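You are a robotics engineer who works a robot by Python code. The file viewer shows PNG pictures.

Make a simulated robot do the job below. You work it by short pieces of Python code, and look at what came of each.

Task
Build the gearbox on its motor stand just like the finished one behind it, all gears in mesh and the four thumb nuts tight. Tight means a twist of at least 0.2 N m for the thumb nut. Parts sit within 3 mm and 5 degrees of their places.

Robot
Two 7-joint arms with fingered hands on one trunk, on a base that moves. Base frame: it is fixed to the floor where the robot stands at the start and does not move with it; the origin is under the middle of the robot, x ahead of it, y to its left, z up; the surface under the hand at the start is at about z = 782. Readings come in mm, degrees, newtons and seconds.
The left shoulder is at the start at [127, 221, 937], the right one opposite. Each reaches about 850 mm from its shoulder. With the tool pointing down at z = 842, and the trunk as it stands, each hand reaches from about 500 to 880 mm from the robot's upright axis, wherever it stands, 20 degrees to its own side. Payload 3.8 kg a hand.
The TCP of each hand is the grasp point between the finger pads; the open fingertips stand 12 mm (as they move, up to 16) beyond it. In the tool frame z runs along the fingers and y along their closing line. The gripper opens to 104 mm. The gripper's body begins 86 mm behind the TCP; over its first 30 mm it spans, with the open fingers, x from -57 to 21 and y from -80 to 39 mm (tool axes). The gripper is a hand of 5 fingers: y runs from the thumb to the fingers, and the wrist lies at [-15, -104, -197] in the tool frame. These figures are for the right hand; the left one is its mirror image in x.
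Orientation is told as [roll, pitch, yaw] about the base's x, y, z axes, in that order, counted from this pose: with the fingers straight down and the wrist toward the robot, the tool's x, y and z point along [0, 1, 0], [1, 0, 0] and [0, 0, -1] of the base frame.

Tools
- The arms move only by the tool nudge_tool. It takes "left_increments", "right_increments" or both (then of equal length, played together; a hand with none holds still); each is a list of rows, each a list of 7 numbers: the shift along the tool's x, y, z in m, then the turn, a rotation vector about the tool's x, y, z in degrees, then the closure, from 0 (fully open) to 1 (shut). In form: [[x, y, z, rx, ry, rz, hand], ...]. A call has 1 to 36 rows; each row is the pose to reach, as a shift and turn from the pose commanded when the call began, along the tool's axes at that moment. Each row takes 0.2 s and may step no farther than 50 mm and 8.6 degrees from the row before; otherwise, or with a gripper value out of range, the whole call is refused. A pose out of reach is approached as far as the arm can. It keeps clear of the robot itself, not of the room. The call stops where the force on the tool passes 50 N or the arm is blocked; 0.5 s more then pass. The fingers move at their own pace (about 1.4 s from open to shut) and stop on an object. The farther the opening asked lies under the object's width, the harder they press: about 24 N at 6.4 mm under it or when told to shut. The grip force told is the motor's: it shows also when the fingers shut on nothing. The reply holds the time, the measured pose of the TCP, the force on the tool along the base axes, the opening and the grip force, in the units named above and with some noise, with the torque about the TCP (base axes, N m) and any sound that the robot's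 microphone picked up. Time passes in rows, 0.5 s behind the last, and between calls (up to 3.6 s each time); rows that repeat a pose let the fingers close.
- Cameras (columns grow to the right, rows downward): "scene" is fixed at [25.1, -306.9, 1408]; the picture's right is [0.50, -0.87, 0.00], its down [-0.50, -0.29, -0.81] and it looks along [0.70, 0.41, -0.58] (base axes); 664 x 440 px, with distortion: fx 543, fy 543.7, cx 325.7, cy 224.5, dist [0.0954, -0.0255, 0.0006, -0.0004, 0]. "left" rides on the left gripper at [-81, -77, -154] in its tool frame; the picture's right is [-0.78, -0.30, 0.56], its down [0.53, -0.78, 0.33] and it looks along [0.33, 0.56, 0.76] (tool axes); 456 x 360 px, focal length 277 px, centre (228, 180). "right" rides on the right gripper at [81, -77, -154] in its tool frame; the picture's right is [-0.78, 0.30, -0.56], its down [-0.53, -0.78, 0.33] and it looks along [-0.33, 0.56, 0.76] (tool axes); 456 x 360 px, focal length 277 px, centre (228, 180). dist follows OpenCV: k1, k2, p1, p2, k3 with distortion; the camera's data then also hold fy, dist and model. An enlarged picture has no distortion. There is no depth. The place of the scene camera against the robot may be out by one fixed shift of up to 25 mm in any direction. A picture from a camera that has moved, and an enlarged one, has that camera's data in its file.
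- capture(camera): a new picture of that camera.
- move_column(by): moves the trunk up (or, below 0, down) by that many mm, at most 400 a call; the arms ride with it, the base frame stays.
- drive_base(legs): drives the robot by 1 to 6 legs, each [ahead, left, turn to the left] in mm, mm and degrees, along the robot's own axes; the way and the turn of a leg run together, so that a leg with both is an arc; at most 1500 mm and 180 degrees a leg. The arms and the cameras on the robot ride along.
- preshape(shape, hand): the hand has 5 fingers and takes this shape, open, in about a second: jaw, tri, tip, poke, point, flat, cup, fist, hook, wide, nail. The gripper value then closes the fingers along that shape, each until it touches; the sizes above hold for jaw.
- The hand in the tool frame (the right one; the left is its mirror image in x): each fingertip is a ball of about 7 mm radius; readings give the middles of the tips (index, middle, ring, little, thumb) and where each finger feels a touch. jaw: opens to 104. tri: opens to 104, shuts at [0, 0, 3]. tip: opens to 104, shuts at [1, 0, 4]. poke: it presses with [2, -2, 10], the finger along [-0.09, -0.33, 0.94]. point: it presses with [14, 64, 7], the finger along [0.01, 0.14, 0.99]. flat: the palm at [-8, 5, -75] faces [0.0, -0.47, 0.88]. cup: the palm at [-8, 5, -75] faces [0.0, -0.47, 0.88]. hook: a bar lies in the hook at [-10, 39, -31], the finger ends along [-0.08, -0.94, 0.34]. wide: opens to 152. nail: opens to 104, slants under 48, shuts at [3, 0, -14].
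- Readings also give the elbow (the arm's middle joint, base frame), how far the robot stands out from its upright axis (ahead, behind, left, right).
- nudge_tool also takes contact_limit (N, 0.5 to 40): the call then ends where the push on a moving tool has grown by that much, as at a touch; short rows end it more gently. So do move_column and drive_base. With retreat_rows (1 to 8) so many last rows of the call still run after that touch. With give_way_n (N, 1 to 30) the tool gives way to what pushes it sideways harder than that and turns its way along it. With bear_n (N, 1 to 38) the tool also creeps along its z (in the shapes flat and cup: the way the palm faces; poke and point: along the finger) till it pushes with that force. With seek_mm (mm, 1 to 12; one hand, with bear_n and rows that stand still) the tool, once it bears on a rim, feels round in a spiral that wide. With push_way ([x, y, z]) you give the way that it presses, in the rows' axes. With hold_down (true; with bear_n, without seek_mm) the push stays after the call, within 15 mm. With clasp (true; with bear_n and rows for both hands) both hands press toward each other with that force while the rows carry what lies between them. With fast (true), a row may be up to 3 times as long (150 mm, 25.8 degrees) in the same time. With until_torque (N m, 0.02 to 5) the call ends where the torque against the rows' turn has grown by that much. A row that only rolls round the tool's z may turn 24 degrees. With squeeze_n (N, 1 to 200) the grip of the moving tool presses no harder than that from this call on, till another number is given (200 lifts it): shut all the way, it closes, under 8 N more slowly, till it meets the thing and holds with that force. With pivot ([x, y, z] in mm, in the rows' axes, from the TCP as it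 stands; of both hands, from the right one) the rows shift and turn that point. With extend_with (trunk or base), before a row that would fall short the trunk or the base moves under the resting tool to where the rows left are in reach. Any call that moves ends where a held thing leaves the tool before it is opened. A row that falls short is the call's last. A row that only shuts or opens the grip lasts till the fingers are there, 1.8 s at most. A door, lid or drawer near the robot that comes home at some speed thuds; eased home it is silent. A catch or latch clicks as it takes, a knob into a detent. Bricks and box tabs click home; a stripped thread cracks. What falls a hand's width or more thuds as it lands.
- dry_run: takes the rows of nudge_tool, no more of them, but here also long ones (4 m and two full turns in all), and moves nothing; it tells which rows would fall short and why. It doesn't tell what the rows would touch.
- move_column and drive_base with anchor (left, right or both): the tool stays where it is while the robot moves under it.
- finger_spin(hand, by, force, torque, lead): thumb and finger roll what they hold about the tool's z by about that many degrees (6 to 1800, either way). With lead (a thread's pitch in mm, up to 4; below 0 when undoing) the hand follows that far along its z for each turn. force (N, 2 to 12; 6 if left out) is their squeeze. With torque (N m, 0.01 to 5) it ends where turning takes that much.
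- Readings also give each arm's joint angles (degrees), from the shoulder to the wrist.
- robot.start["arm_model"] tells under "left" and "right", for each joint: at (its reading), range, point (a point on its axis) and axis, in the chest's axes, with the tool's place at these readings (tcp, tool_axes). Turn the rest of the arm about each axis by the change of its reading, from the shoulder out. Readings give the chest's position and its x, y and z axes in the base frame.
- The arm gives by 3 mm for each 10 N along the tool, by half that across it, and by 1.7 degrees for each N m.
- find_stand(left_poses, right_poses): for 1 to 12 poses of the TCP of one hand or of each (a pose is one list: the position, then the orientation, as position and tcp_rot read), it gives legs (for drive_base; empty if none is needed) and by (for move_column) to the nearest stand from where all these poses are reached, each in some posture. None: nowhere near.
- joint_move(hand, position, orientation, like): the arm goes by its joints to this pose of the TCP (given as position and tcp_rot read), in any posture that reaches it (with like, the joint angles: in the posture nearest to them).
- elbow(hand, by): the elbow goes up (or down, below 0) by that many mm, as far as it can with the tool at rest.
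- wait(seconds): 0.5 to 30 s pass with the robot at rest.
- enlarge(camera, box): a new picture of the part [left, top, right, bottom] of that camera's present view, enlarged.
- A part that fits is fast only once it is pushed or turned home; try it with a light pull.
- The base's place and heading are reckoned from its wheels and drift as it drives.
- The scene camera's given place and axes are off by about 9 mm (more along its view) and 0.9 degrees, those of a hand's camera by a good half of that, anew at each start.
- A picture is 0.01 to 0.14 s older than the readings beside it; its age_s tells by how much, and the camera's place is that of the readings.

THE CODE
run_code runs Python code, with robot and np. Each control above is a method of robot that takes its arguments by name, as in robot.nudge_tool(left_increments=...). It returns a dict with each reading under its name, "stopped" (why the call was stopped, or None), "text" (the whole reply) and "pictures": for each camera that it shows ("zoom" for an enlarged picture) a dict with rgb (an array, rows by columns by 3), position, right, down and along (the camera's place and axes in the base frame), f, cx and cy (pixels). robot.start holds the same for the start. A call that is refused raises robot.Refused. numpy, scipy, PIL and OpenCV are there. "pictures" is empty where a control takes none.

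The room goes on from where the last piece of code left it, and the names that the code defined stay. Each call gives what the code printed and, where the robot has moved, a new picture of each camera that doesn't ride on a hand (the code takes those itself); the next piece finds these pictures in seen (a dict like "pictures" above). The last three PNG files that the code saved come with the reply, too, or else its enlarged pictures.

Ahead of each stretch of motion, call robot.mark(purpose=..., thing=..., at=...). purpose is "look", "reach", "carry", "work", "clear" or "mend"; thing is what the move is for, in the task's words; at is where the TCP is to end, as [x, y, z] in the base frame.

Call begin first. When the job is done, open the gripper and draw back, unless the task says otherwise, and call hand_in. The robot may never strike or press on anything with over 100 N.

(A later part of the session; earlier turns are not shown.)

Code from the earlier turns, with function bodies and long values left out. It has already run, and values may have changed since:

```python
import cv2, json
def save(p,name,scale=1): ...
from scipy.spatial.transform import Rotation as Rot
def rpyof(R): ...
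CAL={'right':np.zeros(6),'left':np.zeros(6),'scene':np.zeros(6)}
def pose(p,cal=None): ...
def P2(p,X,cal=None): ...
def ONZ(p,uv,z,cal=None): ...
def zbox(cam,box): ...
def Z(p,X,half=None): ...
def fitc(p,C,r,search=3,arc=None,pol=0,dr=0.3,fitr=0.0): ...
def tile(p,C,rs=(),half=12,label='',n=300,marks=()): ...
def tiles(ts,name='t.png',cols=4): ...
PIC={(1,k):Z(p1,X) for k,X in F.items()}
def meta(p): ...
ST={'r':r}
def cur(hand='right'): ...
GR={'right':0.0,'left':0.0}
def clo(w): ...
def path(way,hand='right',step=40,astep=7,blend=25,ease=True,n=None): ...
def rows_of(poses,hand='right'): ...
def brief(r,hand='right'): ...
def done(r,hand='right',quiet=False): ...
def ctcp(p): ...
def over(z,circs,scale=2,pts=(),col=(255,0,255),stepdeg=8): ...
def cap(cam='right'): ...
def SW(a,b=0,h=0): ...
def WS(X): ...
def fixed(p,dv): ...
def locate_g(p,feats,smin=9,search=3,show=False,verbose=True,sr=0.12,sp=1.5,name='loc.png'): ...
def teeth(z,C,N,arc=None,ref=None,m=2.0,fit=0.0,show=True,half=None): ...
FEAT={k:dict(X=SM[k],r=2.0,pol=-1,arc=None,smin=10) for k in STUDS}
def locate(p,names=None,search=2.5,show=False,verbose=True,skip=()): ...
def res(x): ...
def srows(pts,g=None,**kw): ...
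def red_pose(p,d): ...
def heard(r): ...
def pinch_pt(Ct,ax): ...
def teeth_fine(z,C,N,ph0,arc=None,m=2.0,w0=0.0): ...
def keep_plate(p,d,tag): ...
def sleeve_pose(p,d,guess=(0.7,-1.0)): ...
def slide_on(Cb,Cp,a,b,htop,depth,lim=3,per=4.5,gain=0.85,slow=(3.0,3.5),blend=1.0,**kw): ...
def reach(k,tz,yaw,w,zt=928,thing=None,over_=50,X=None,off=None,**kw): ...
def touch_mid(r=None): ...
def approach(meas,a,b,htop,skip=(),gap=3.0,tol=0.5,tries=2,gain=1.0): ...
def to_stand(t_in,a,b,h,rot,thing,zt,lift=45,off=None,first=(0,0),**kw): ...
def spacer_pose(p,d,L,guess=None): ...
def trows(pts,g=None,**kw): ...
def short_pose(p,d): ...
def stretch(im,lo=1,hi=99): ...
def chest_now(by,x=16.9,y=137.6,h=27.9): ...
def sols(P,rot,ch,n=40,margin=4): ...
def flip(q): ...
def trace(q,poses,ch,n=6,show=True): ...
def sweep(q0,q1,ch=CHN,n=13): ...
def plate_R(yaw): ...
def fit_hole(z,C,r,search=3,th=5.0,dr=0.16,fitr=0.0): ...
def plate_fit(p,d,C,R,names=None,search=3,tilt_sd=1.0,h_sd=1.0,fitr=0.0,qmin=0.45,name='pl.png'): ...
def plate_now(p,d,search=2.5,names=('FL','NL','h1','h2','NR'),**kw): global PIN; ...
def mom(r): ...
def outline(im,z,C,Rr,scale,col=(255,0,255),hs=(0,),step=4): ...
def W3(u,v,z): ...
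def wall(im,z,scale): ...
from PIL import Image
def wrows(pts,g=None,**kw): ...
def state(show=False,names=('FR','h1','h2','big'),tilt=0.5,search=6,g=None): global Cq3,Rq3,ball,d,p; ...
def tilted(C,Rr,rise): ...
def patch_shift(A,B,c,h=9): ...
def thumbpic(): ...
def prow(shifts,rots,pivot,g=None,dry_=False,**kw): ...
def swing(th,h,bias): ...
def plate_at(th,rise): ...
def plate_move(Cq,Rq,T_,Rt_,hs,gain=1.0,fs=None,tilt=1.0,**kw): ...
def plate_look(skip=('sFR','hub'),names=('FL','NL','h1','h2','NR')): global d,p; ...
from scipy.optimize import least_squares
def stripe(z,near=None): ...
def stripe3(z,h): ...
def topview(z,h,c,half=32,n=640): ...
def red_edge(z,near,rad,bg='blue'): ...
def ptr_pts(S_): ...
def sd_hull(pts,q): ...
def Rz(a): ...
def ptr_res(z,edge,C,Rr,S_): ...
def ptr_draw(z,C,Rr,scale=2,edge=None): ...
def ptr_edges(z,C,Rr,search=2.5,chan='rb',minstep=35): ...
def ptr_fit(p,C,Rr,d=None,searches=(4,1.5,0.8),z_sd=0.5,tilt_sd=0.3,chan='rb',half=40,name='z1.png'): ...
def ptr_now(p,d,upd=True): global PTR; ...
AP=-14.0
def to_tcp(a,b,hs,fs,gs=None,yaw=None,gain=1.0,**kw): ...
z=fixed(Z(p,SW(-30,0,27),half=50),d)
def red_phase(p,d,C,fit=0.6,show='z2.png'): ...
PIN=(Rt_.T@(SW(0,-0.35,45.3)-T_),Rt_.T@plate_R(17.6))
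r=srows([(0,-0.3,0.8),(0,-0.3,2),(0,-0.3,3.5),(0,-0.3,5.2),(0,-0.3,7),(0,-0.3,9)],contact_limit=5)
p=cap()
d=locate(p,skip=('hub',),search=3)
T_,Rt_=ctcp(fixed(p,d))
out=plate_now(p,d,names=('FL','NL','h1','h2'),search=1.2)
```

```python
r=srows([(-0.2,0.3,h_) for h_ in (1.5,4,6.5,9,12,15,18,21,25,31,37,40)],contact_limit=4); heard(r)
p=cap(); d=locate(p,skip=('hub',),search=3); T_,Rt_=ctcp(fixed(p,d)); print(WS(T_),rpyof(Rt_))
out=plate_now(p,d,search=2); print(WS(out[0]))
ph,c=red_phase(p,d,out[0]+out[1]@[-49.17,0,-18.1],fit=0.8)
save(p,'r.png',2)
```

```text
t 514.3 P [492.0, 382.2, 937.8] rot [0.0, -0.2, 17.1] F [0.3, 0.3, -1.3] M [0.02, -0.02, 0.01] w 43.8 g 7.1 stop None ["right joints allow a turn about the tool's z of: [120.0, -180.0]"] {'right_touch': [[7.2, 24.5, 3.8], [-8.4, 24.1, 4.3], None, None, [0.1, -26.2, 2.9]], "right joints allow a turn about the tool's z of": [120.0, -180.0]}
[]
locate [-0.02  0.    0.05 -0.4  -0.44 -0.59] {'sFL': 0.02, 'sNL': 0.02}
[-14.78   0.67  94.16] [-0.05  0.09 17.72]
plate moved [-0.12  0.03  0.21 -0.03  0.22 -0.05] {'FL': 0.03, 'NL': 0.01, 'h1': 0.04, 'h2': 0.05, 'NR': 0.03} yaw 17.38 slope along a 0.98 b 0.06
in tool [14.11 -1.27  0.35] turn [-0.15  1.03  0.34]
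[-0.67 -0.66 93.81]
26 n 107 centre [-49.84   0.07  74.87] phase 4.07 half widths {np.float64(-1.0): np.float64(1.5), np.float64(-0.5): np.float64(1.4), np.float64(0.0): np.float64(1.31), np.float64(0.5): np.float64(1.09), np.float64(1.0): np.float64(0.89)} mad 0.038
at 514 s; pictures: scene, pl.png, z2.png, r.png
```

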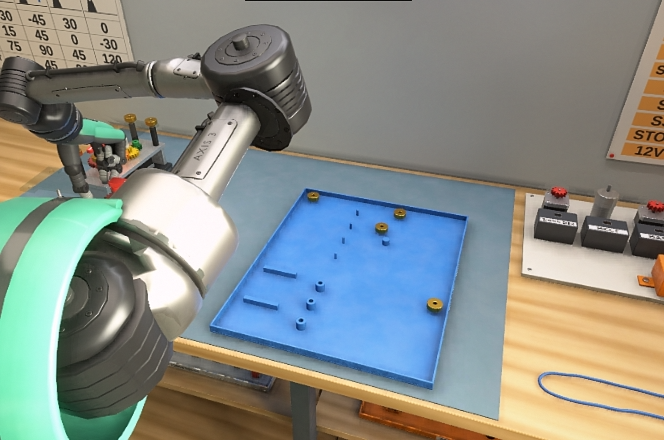

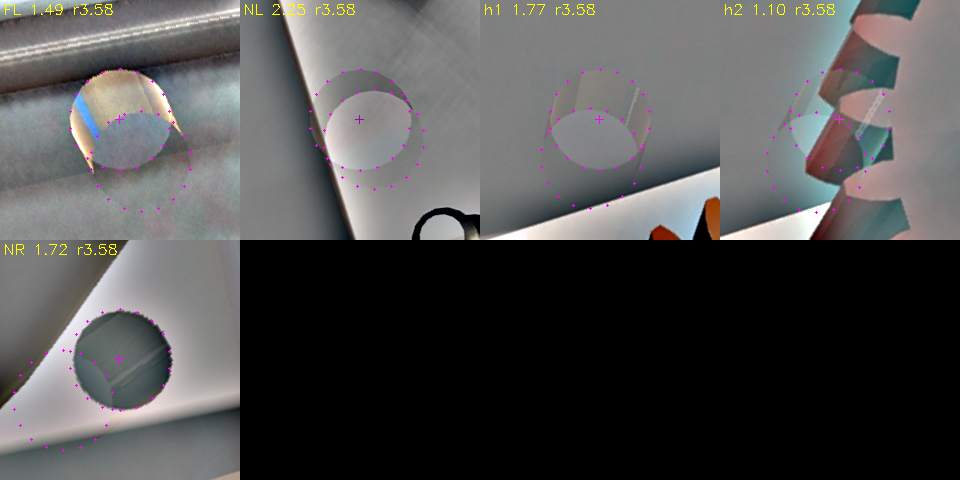

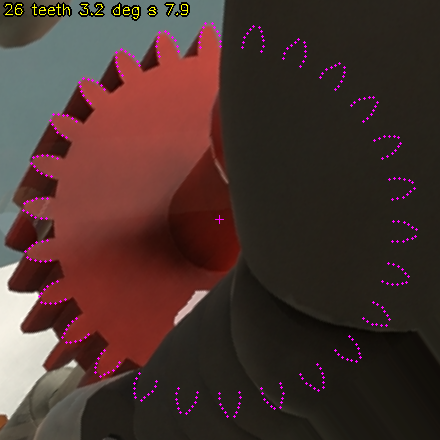

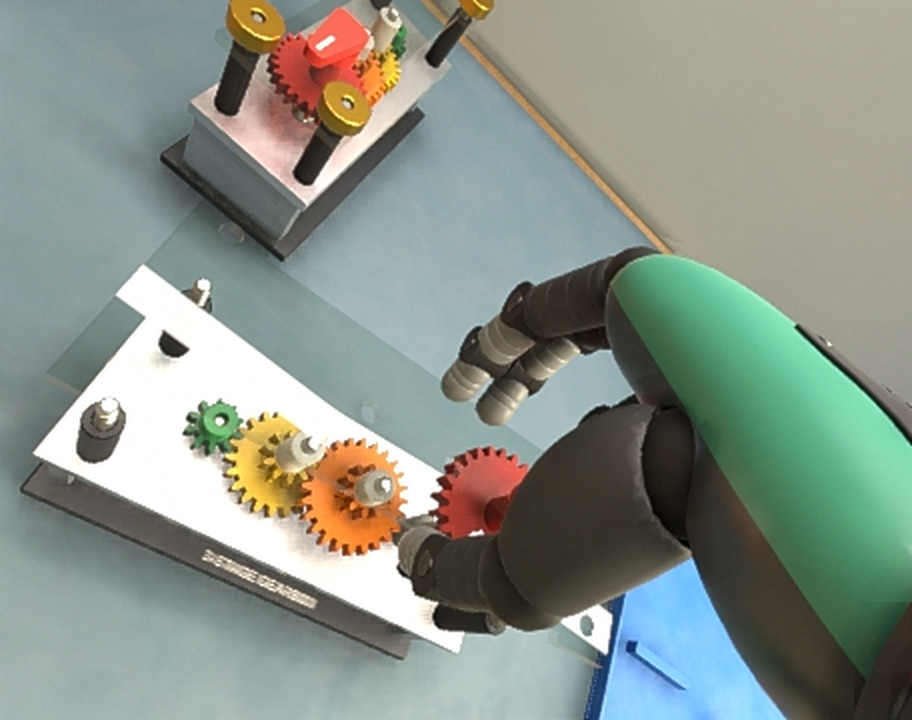

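```python
A3t=SW(-49.15,0,45.4)
robot.mark(purpose="mend",thing="axle 3",at=(A3t+[0,0,9]).tolist())
r=done(robot.preshape(shape='tip',hand='left'),'left'); GR['left']=0.0
PR=cur('right')[0]; da=SW(-255,0,0)-SW(0,0,0)
psL=path([([430,470,985],[0,0,20],0.6),(A3t+[0,0,62],[0,0,17.5],1.0),(A3t+[0,0,42],[0,0,17.5],1.0)],'left',step=34,blend=30)
psR=path([(PR+da,None)],'right',n=len(psL)-3); psR+=[psR[-1]]*3
rl,rr_=rows_of(psL,'left'),rows_of(psR,'right'); print(len(rl))
t=robot.dry_run(left_increments=rl,right_increments=rr_)['text']; print(t)
```

```text
t 515.3 P [290.2, 616.7, 1039.8] rot [0.0, -0.1, 27.8] F [0.3, 0.1, 0.2] M [-0.03, -0.01, 0.01] w 103.3 g 0.0 stop None [] {}
13
every row is in reach
left fingertips at the last pose, as now bent (base frame): [[558.0, 369.0, 931.0], [497.0, 360.0, 980.0], [488.0, 374.0, 985.0], [482.0, 384.0, 991.0], [446.0, 334.0, 933.0]]
right fingertips at the last pose, as now bent (base frame): [[593.0, 155.0, 934.0], [598.0, 139.0, 934.0], [571.0, 114.0, 1004.0], [574.0, 102.0, 1009.0], [537.0, 130.0, 935.0]]
at 515 s; pictures: scene
```

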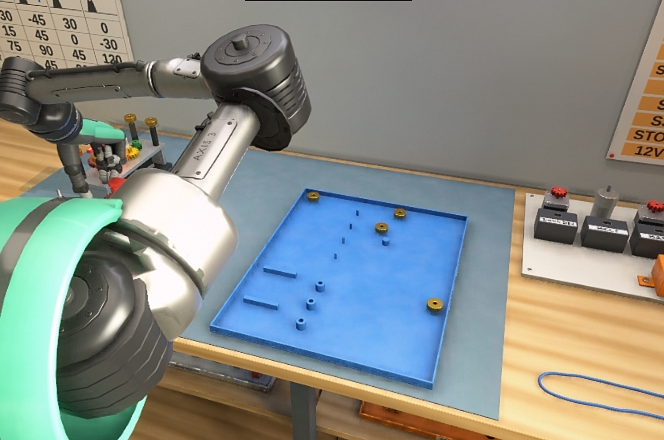

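```python
r=robot.nudge_tool(left_increments=rl,right_increments=rr_); GR['left']=1.0; done(r,'left'); brief(r,'right'); heard(r)
print(r['left_fingertips'],r['left_joint angles'])
pl=cap('left'); save(pl,'l.png',2)
pr=cap('right'); o_=plate_now(pr,np.zeros(6),search=1.5)
```

```text
t 518.4 P [503.2, 351.8, 934.3] rot [0.1, 0.1, 17.6] F [-0.9, -1.2, -1.0] M [0.0, 0.02, 0.02] w 0.3 g 0.0 stop None ["left joints allow a turn about the tool's z of: [150.0, -120.0]", "right joints allow a turn about the tool's z of: [130.0, -220.0]"] {"left joints allow a turn about the tool's z of": [150.0, -120.0]}
t 518.4 P [566.9, 139.8, 938.1] rot [0.0, -0.2, 17.2] F [-0.2, 0.2, -1.4] M [0.0, 0.0, 0.01] w 44.8 g 7.1 stop None ["left joints allow a turn about the tool's z of: [150.0, -120.0]", "right joints allow a turn about the tool's z of: [130.0, -220.0]"] {'right_touch': [[9.3, 23.3, 3.9], [-8.8, 22.7, 4.1], None, None, [-0.9, -27.1, 3.2]], "right joints allow a turn about the tool's z of": [130.0, -220.0]}
[]
[[-2.5, 5.6, 4.8], [8.9, -3.3, -46.9], [24.9, -6.7, -54.9], [36.2, -8.1, -62.4], [0.2, -9.9, 3.0]] [90.7, 22.0, -75.5, 103.1, 48.9, -87.9, 65.7]
plate moved [-0.76 -0.56  1.11  2.22  0.55  0.99] {'FL': 0.01, 'NL': 0.01, 'h1': 0.87, 'h2': 0.03} yaw 18.36 slope along a 3.30 b 0.26
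in tool [13.81 -2.17 -0.76] turn [-0.29  3.31 -0.65]
at 518 s; pictures: scene, l.png, pl.png
```

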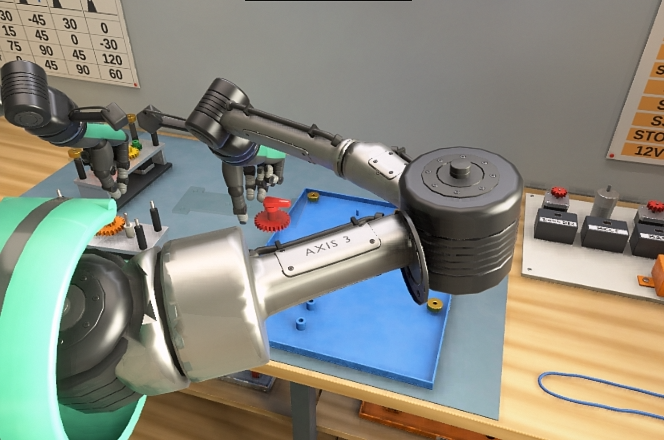

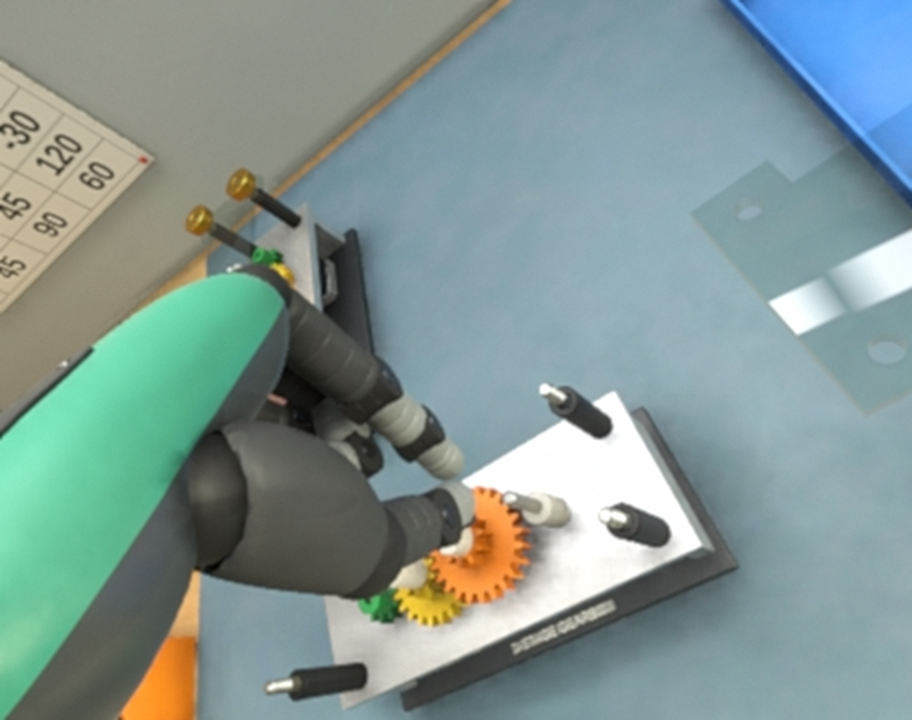

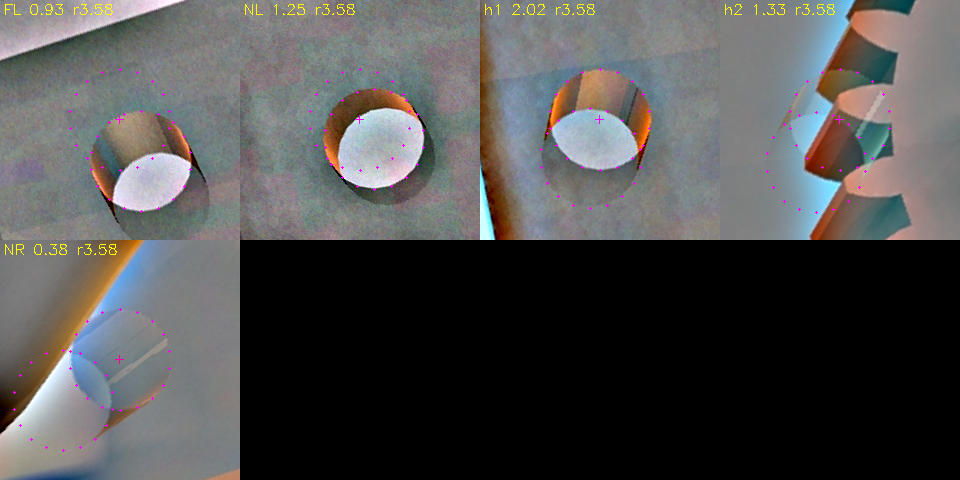

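```python
PIN=(np.array([14.11,-1.27,0.35]),Rot.from_rotvec([-0.15,1.03,0.34],degrees=True).as_matrix()@np.diag([1,1,-1.]))
o_=plate_now(pr,np.zeros(6),search=3); o_=plate_now(pr,np.zeros(6),search=1.2)
feats={k:(SW(*FEAT[k]['X']),2.0,-1) for k in ('sFR','sNR','sNL')}; feats['a3']=(A3t,1.9,-1)
z=zbox('left',[190,170,342,290]); 
Image.fromarray(over(z,[(v[0],2.0) for v in feats.values()],stepdeg=20)).save('z1.png')
dL=locate_g(pl,feats,smin=5,search=9,show=True,sr=0.5,sp=4)
```

```text
plate moved [-0.65 -0.59  0.37 -0.61 -0.47  0.94] {'FL': 0.04, 'NL': 0.04, 'h1': 0.02, 'h2': 0.05, 'NR': 0.02} yaw 18.32 slope along a 0.30 b 0.36
in tool [13.74 -2.07 -0.02] turn [-0.4   0.31 -0.6 ]
plate moved [-0.01  0.01  0.03 -0.   -0.07 -0.02] {'FL': 0.03, 'NL': 0.02, 'h1': 0.01, 'h2': 0.05, 'NR': 0.02} yaw 18.30 slope along a 0.27 b 0.43
in tool [13.76 -2.07 -0.05] turn [-0.47  0.28 -0.59]
locate [-0.53 -0.19  0.38  3.41 -9.01 -1.  ] {'sFR': 0.04, 'sNR': 0.09, 'sNL': 0.03, 'a3': 0.24}
at 518 s; pictures: pl.png, z1.png, loc.png
```

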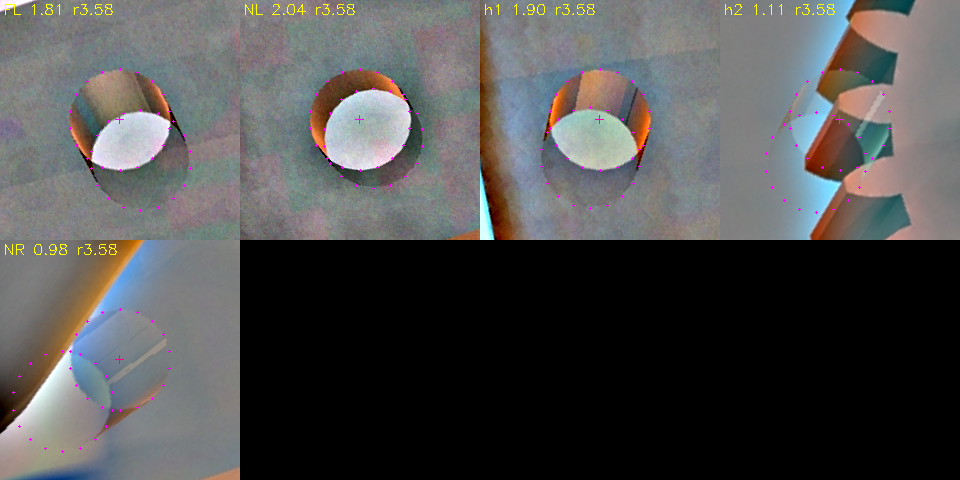

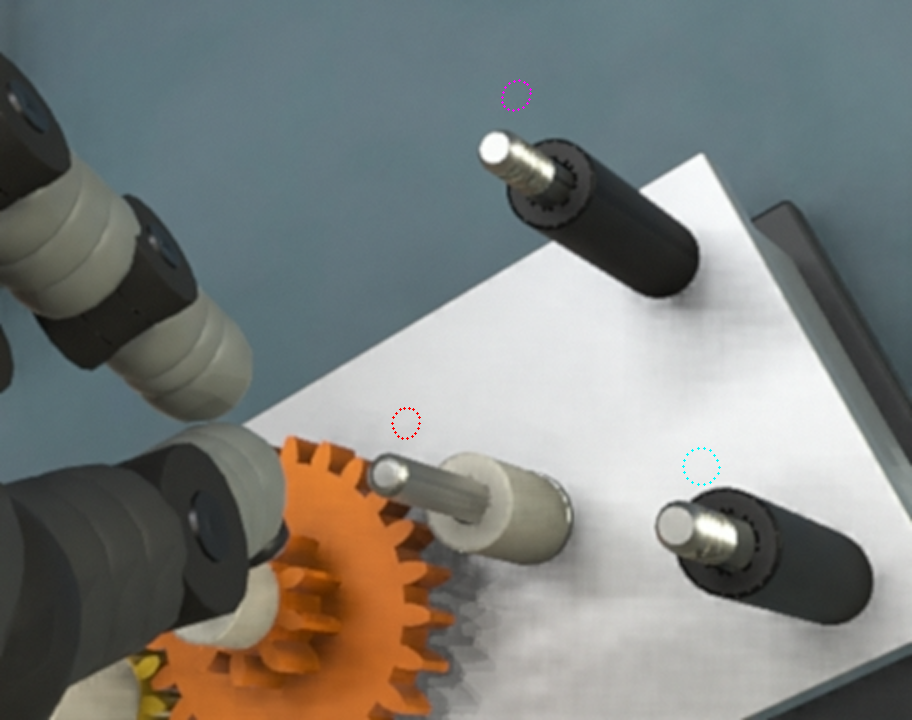

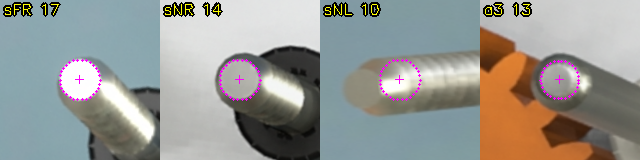

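```python
CAL['left']=dL.copy()
def left_loc(pl,names=('sFR','sNR','sNL'),extra=None,search=5,sr=0.4,sp=4):
    obs=[];ts=[]
    for k in names:
        X=SW(*FEAT[k]['X']); z=Z(pl,X)
        g=X+(extra or {}).get(k,0); C,rr,s=fitc(z,g,2.0,search=1.5 if k in (extra or {}) else search,pol=0 if k=='sNL' else -1)
        ts.append(tile(z,C,[rr],half=8,label='%s %.0f'%(k,s),n=200)); obs.append((k,X,meta(z),P2(z,C)))
    def res(d,det=False):
        e=[]
        for k,X,m,uv in obs: e+=list((P2(m,X,CAL['left']+d)-uv)/m['f']*np.linalg.norm(X-m['position'])/0.15)
        return np.array(e).reshape(-1,2)*0.15 if det else np.r_[e,d[:3]/sr,d[3:]/sp]
    d=least_squares(res,np.zeros(6)).x; print('left locate',d,np.linalg.norm(res(d,True),axis=1)); tiles(ts,'loc.png',4); return d
dL=left_loc(pl,extra={'sNL':np.array([0.2,3.7,0])},search=2)
CAL['left']=CAL['left']+dL; print(CAL['left'])
z=zbox('left',[195,205,285,275]); im=cv2.resize(z['rgb'],None,fx=2,fy=2,interpolation=cv2.INTER_CUBIC)
PL,RL=cur('left'); tipsL=np.array(ST['r']['left_fingertips'])[[0,4]]
for tp,rad in zip(tipsL,(7.0,7.6)):
    X=PL+RL@tp; uv=P2(z,X)*2; cv2.circle(im,(int(uv[0]),int(uv[1])),int(rad*z['f']/np.linalg.norm(X-pose(z)[1])*2),(0,255,0),1); print(uv,WS(X))
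Image.fromarray(im).save('z1.png')
zs=zbox('scene',[85,165,195,238]); im=cv2.resize(zs['rgb'],None,fx=2,fy=2,interpolation=cv2.INTER_CUBIC)
for X in [PL+RL@tp for tp in tipsL]+[A3t,SW(-85,26,57.35),SW(-85,-26,57.35)]:
    uv=P2(zs,X)*2; cv2.drawMarker(im,(int(uv[0]),int(uv[1])),(0,255,0),cv2.MARKER_CROSS,16,1); print(uv)
Image.fromarray(im).save('z2.png')
```

```text
left locate [ 0.46  0.43 -0.46 -1.49  2.22  1.34] [0.11 0.1  0.04]
[-0.07  0.24 -0.08  1.92 -6.79  0.34]
[328.79 281.97] [-51.69   5.39  83.85]
[352.02 506.06] [-49.02 -10.11  85.68]
[449.83 376.3 ]
[368.74 423.98]
[473.23 631.45]
[786.79 487.59]
[601.84 700.47]
at 518 s; pictures: loc.png, z1.png, z2.png
```

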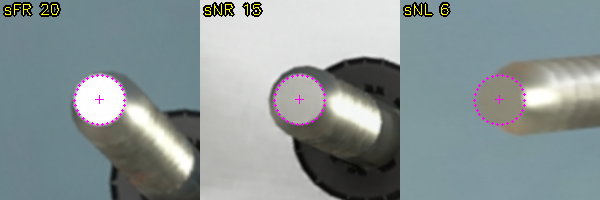

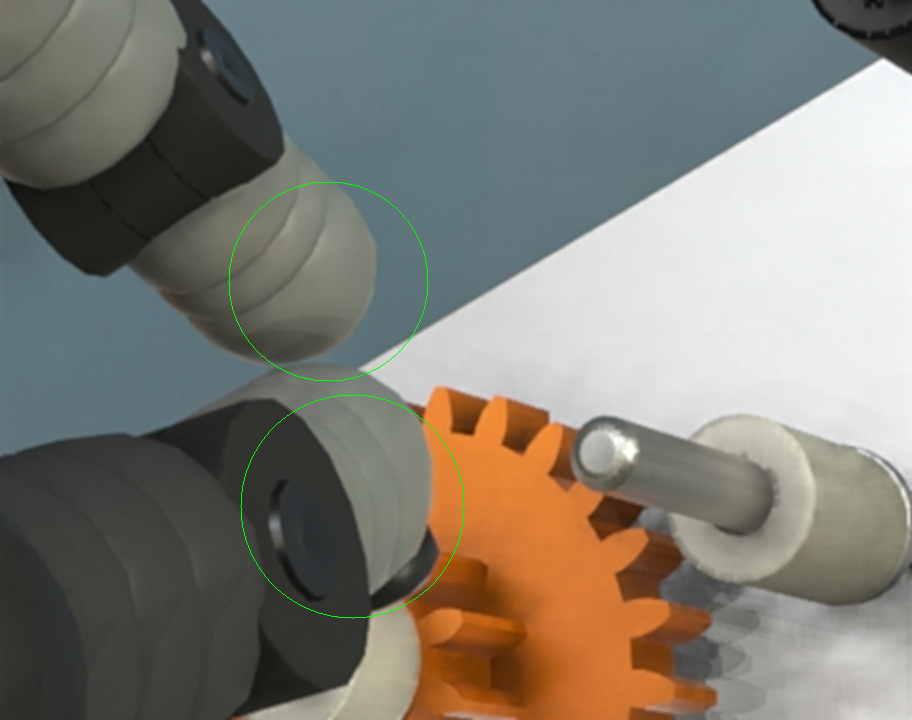

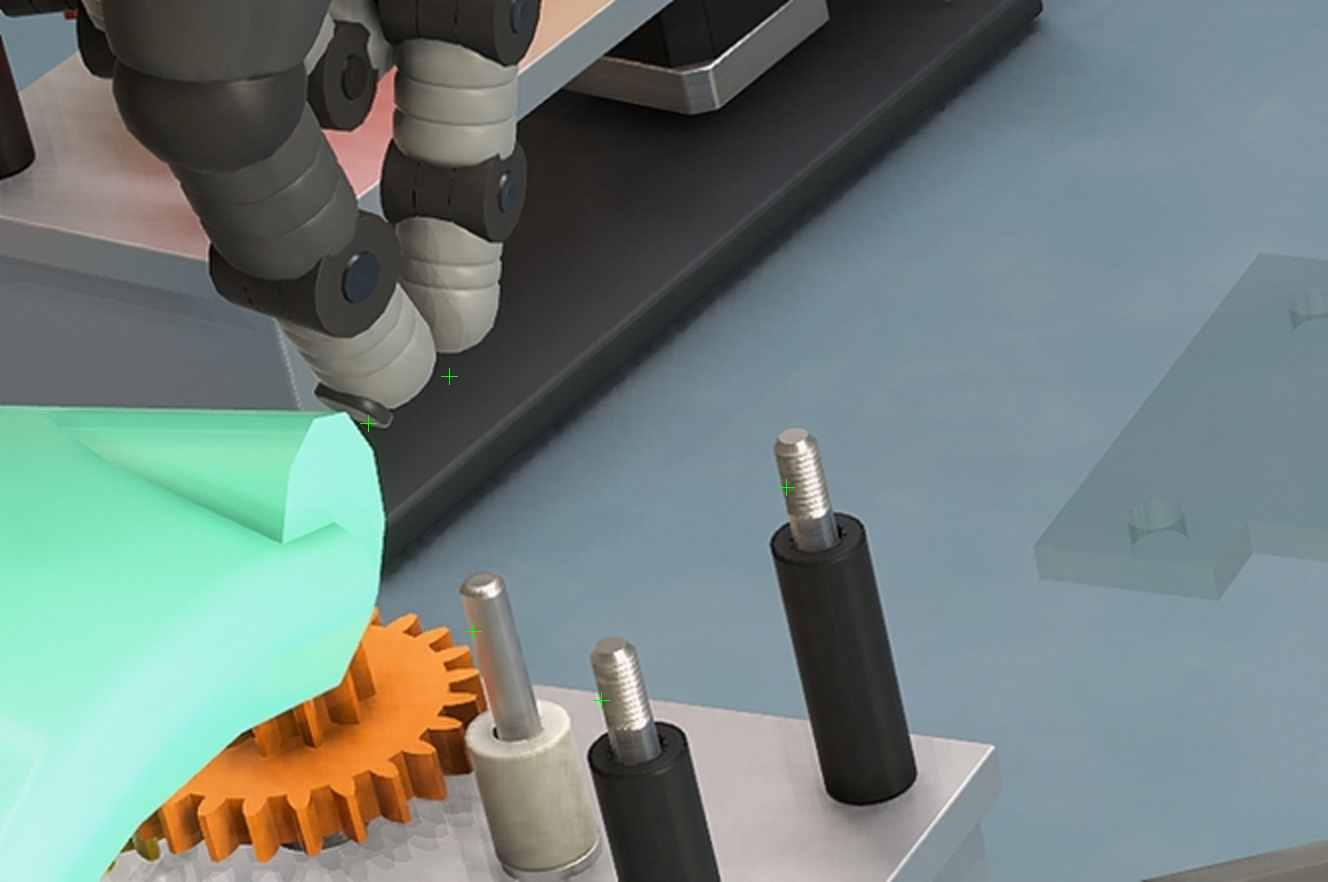

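```python
obsL=np.array([[280,266],[318,474.]])/2; obsS=(np.array([[451,304],[380,357.]])-[9,-53])/2
def res(dv):
    e=[]
    for tp,ul,us in zip(tipsL,obsL,obsS):
        X=PL+RL@tp+dv; e+=list((P2(z,X)-ul)/z['f']*190)+list((P2(zs,X)-us)/zs['f']*900)
    return np.array(e)
f=least_squares(res,np.zeros(3)); DL=f.x; print(DL,f.fun)
mid=PL+RL@tipsL.mean(0)+DL; print('middle of the tips',WS(mid))
```

```text
[2.12 2.78 0.53] [ 0.65 -0.55  0.56  0.42 -0.5   0.3  -0.79 -0.36]
middle of the tips [-48.33   0.5   85.29]
at 518 s; pictures: none, as the robot has not moved
```

```python
def lrows(pts,**kw):
    Rt=cur('left')[1]; rows=[list(map(float,np.r_[Rt.T@(SW(*x)-SW(0,0,0))/1000,0,0,0,GR['left']])) for x in pts]
    r=robot.nudge_tool(left_increments=rows,**kw); return done(r,'left')
def tips_now():
    P_,R_=cur('left'); return WS(P_+R_@tipsL.mean(0)+DL)
r=lrows([(-0.5,-0.3,-4),(-0.8,-0.5,-12),(-0.8,-0.5,-21),(-0.8,-0.5,-28),(-0.8,-0.5,-31)])
pl=cap('left'); dL=left_loc(pl,names=('sFR','sNR'),search=3,sr=0.1,sp=1.5)
z=fixed(zbox('left',[195,205,285,275]),dL); 
Xs=[ONZ(z,u,cur('left')[0][2]-tp[2]+DL[2]) for u,tp in zip(obsL,tipsL)]; print('tips by the left camera',WS(np.mean(Xs,0)),'by reading',tips_now())
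Image.fromarray(over(z,[(A3t,2.0),(A3t-[0,0,1],3.0)],stepdeg=15,pts=Xs)).save('z1.png')
zs=zbox('scene',[85,175,195,248]); save(zs,'z2.png',2)
```

```text
t 519.9 P [503.0, 350.7, 905.0] rot [0.1, 0.1, 17.6] F [-0.1, -0.5, -0.1] M [-0.02, 0.01, 0.04] w 0.0 g 23.9 stop None ["left joints allow a turn about the tool's z of: [150.0, -120.0]"] {"left joints allow a turn about the tool's z of": [150.0, -120.0]}
left locate [ 0.    0.02  0.02  0.72  0.47 -0.44] [0.06 0.06]
tips by the left camera [-49.18  -1.49  55.99] by reading [-49.32  -0.02  55.99]
at 521 s; pictures: scene, loc.png, z1.png, z2.png
```

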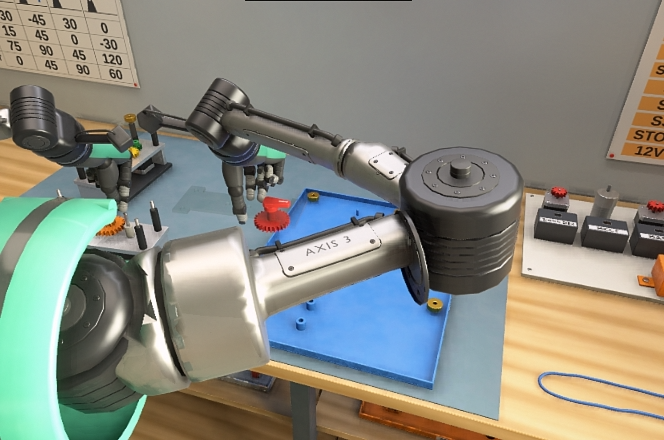

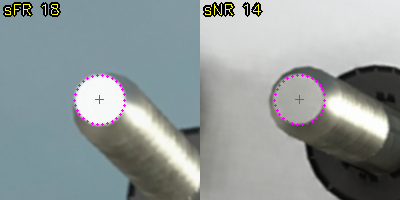

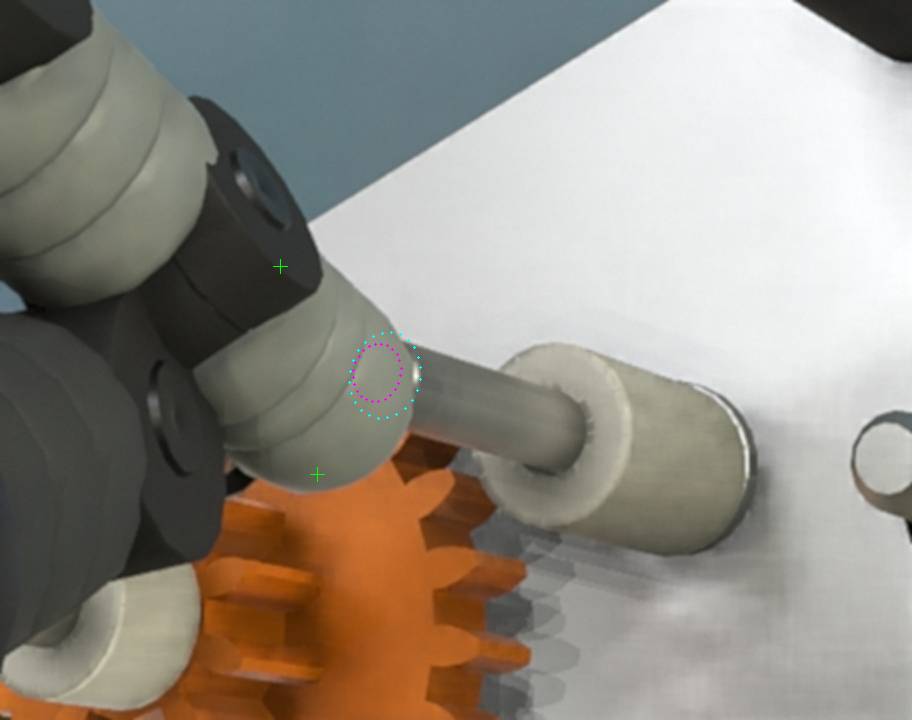

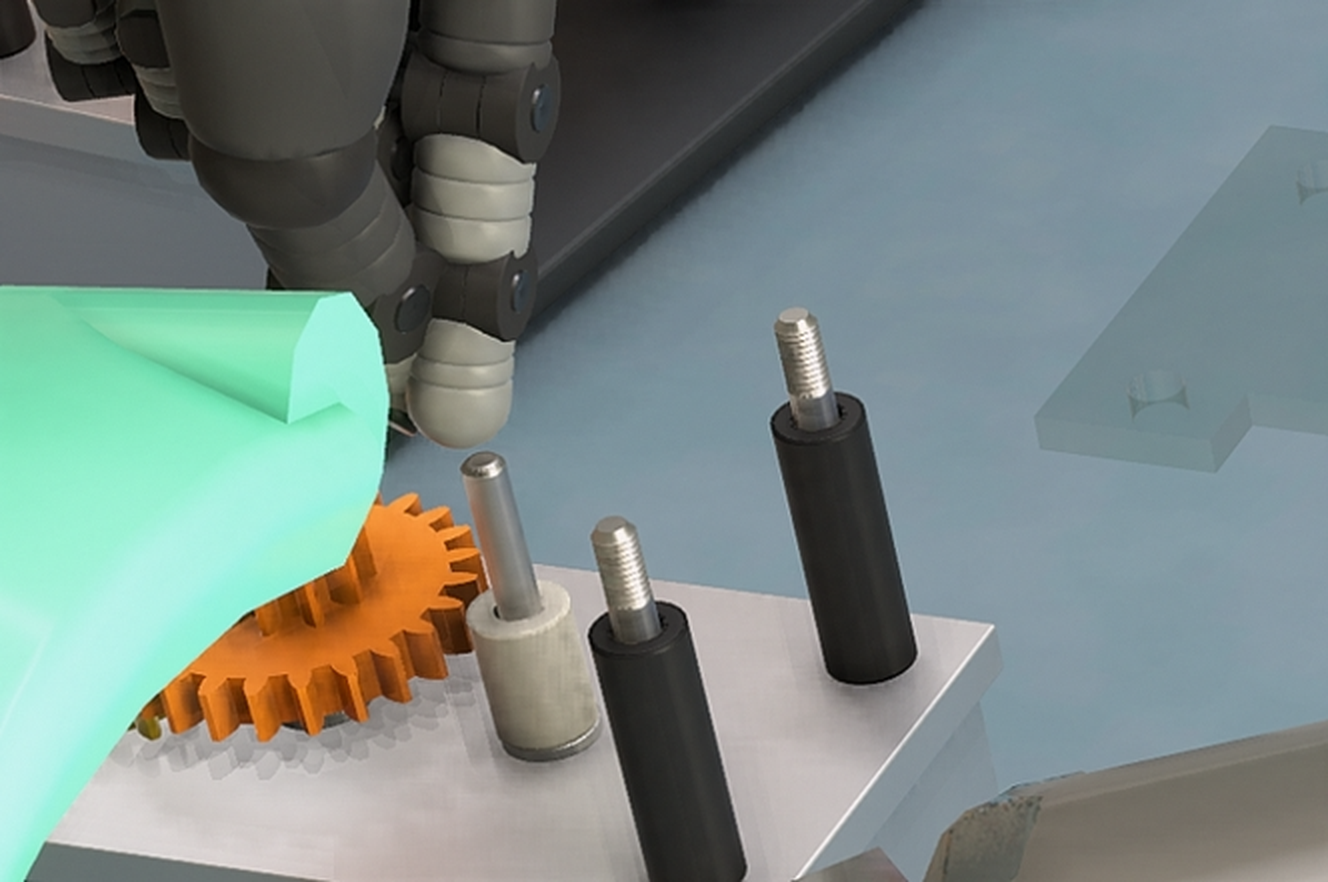

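```python
GR['left']=clo(18)
r=lrows([(0,0,1),(0,0,1),(0,0,1)]); print(r['left_fingertips'])
tipsL=np.array(r['left_fingertips'])[[0,4]]; B=tips_now(); print(B)
def left_pics():
    global pl,dL,z,zs
    pl=cap('left'); dL=left_loc(pl,names=('sFR','sNR'),search=3,sr=0.1,sp=1.5)
    z=fixed(zbox('left',[185,195,295,282]),dL); im=over(z,[(A3t,2.0),(A3t-[0,0,1],3.0)],stepdeg=15); P_,R_=cur('left')
    for tp,rad in zip(tipsL,(7.0,7.6)):
        X=P_+R_@tp+DL; uv=P2(z,X)*2; cv2.circle(im,(int(uv[0]),int(uv[1])),int(rad*z['f']/np.linalg.norm(X-pose(z)[1])*2),(0,255,0),1); print('left px',uv)
    Image.fromarray(im).save('z1.png')
    zs=zbox('scene',[85,175,195,248]); im=cv2.resize(zs['rgb'],None,fx=2,fy=2,interpolation=cv2.INTER_CUBIC)
    for tp,rad in zip(tipsL,(7.0,7.6)):
        uv=P2(zs,P_+R_@tp+DL)*2+[9,-53]; cv2.circle(im,(int(uv[0]),int(uv[1])),int(rad*7.4),(0,255,0),1); print('scene px',uv)
    Image.fromarray(im).save('z2.png')
left_pics()
```

```text
t 524.2 P [503.3, 350.4, 905.1] rot [0.1, 0.1, 17.6] F [-0.6, -0.1, 0.0] M [-0.01, 0.04, 0.0] w 18.3 g 0.1 stop None ["left joints allow a turn about the tool's z of: [150.0, -120.0]"] {'left_mean force': [0.13, -0.22, -0.18], "left joints allow a turn about the tool's z of": [150.0, -120.0]}
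[[-0.9, 15.0, 4.3], [9.7, -3.9, -47.8], [25.4, -7.0, -55.2], [36.4, -8.1, -62.0], [0.1, -17.3, 2.7]]
[-48.95   1.17  56.49]
left locate [-0.   -0.01  0.02 -1.13  0.57 -0.  ] [0.04 0.05]
left px [272.28 188.7 ]
left px [365.   540.05]
scene px [532.29 326.76]
scene px [402.91 445.85]
at 524 s; pictures: scene, loc.png, z1.png, z2.png
```

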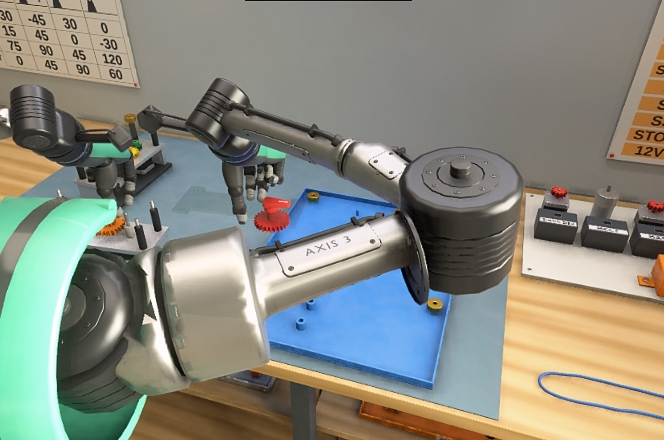

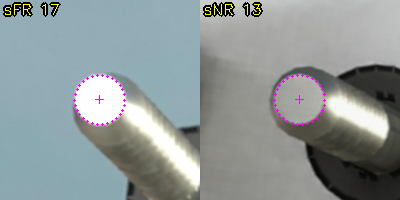

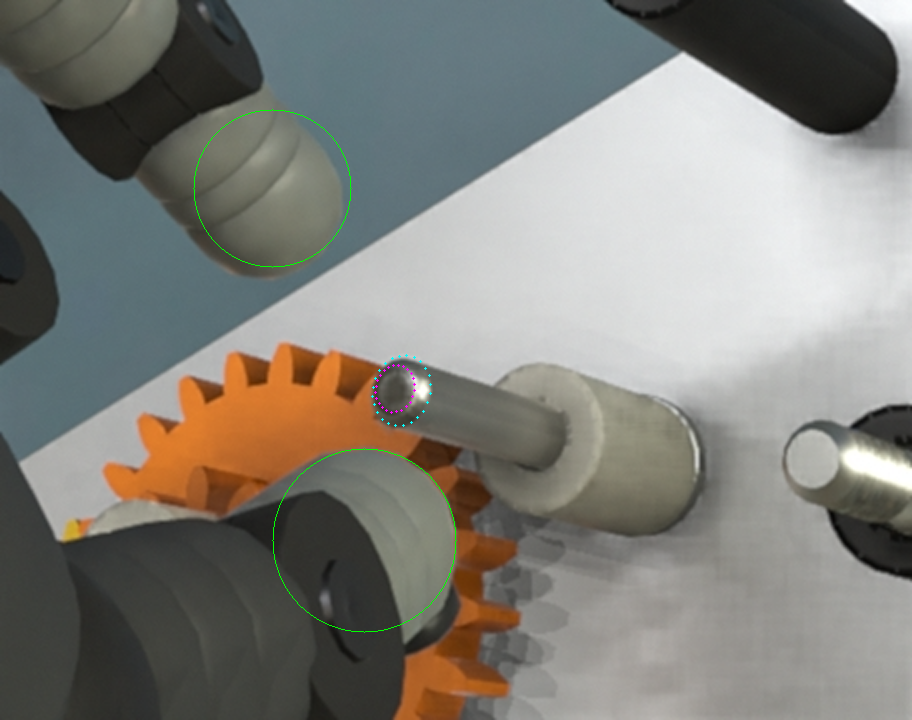

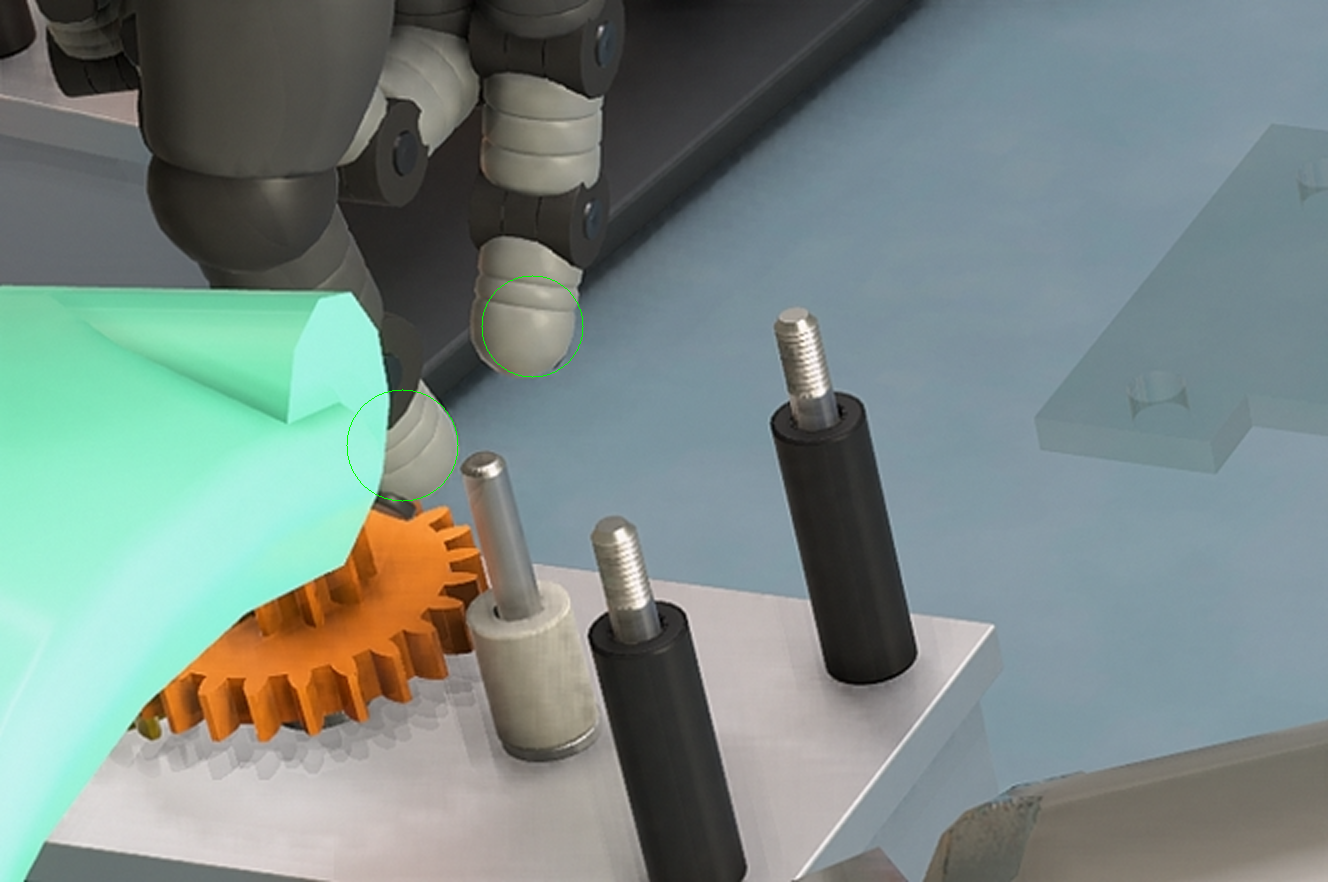

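```python
r=lrows([(-0.6,-0.7,-2),(-0.6,-0.7,-7),(-0.6,-0.7,-13),(-0.6,-0.7,-17),(-0.6,-0.7,-18.5)],contact_limit=3); print(tips_now())
left_pics()
P_,R_=cur('left')
Xs=[ONZ(z,u/2,(P_+R_@tp+DL)[2]) for u,tp in zip(np.array([[262,199.],[364,540]]),tipsL)]; print('tips by the left camera',WS(Xs[0]),WS(Xs[1]),WS(np.mean(Xs,0)))
```

```text
t 525.8 P [501.9, 351.1, 884.2] rot [0.2, -0.1, 17.5] F [0.8, -0.3, -0.8] M [0.02, 0.0, 0.04] w 18.8 g 0.0 stop None ["left joints allow a turn about the tool's z of: [150.0, -120.0]"] {"left joints allow a turn about the tool's z of": [150.0, -120.0]}
[-47.85   0.06  35.58]
left locate [-0.   -0.    0.02 -0.67  0.99 -1.25] [0.05 0.06]
left px [277.31 203.67]
left px [369.78 553.51]
scene px [552.39 454.02]
scene px [425.05 575.97]
tips by the left camera [-47.03  17.44  34.81] [-47.23 -14.89  36.36] [-47.13   1.27  35.58]
at 526 s; pictures: scene, loc.png, z1.png, z2.png
```

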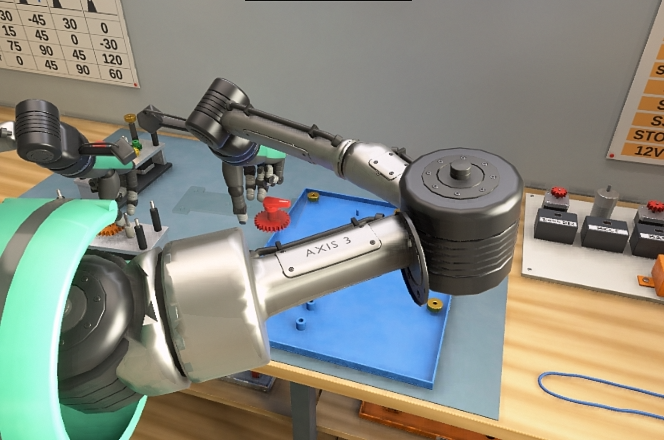

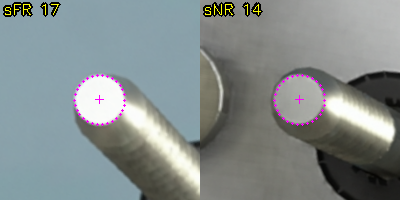

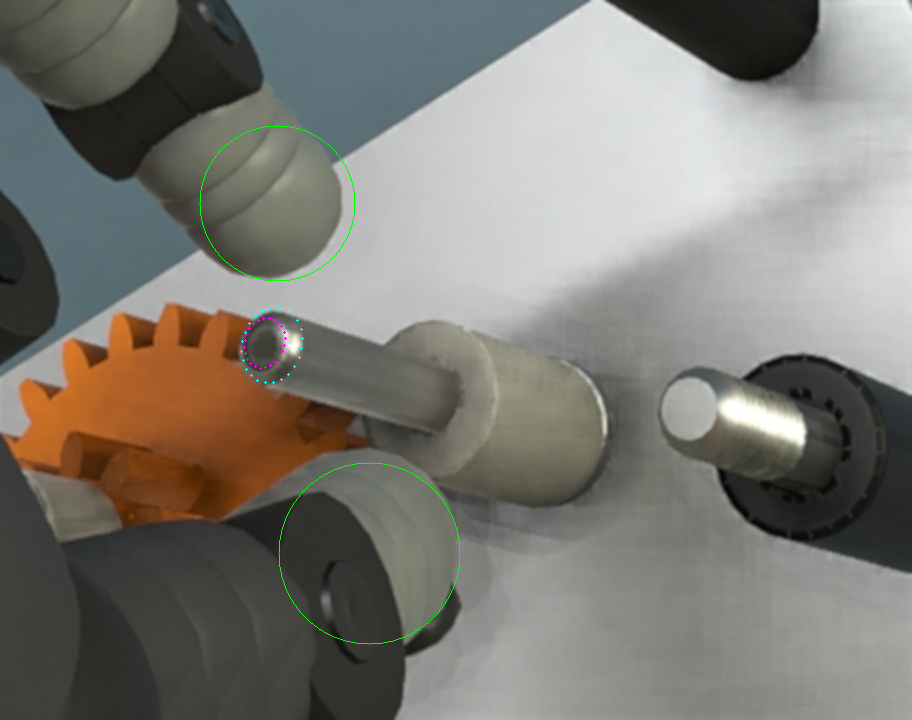

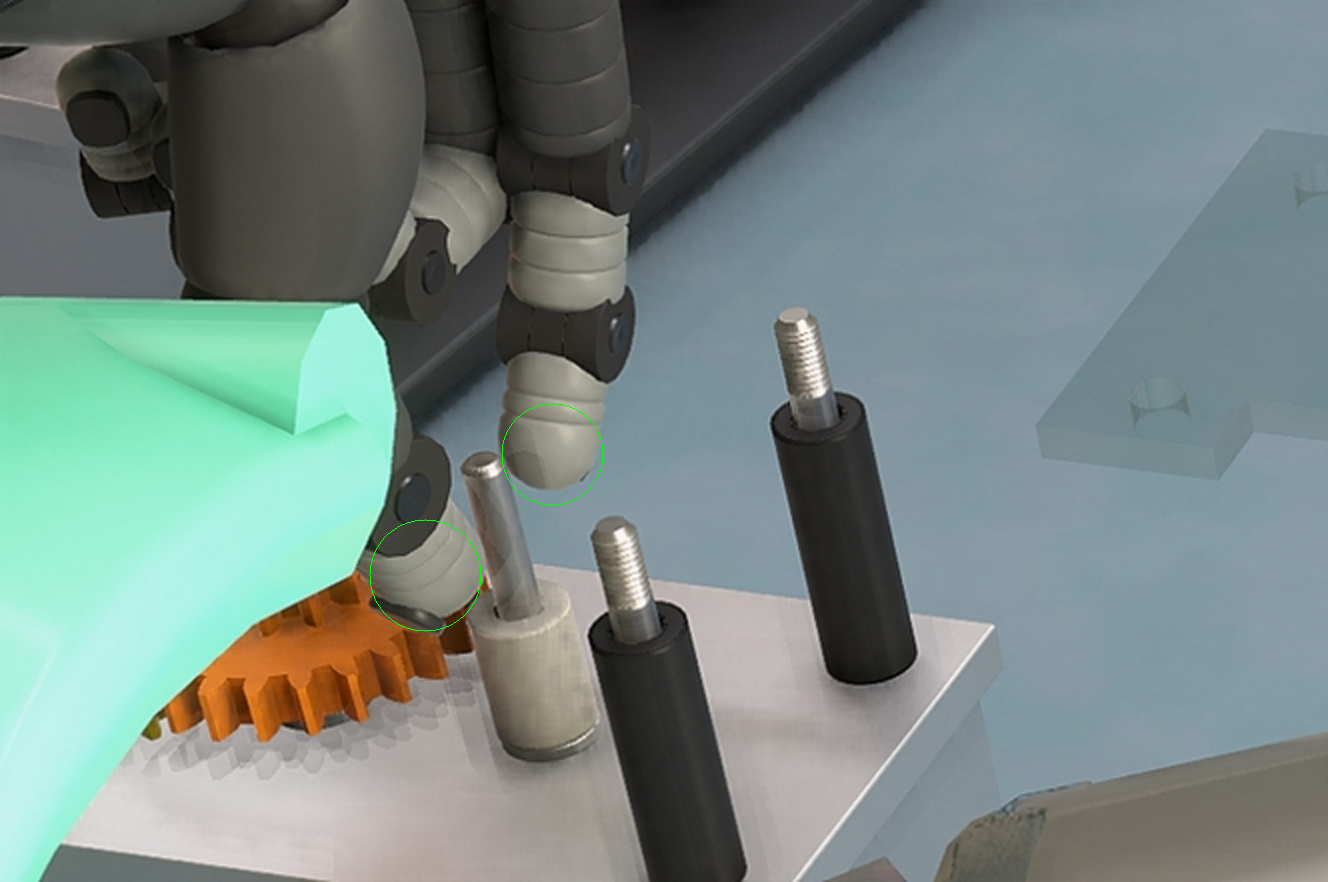

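```python
def left_mid(ul,us):
    P_,R_=cur('left'); ul=np.array(ul,float)/2; us=(np.array(us,float)-[9,-53])/2
    def res(dv):
        e=[]
        for tp,a_,b_ in zip(tipsL,ul,us):
            X=P_+R_@tp+dv; e+=list((P2(z,X)-a_)/z['f']*190/0.3)+list((P2(zs,X)-b_)/zs['f']*900/0.5)
        return np.array(e)
    f=least_squares(res,DL); B=WS(P_+R_@tipsL.mean(0)+f.x); print('offset',f.x,'middle',B,f.fun); return B
B=left_mid([[262,199],[364,540]],[[550,438],[428,562]])
e=np.array([-49.15,0])-B[:2]; print(e)
```

```text
offset [2.5  2.38 2.71] middle [-48.35   0.3   37.77] [ 1.19 -1.68  0.9   0.72 -1.52  1.36 -0.6   0.1 ]
[-0.8 -0.3]
at 526 s; pictures: none, as the robot has not moved
```

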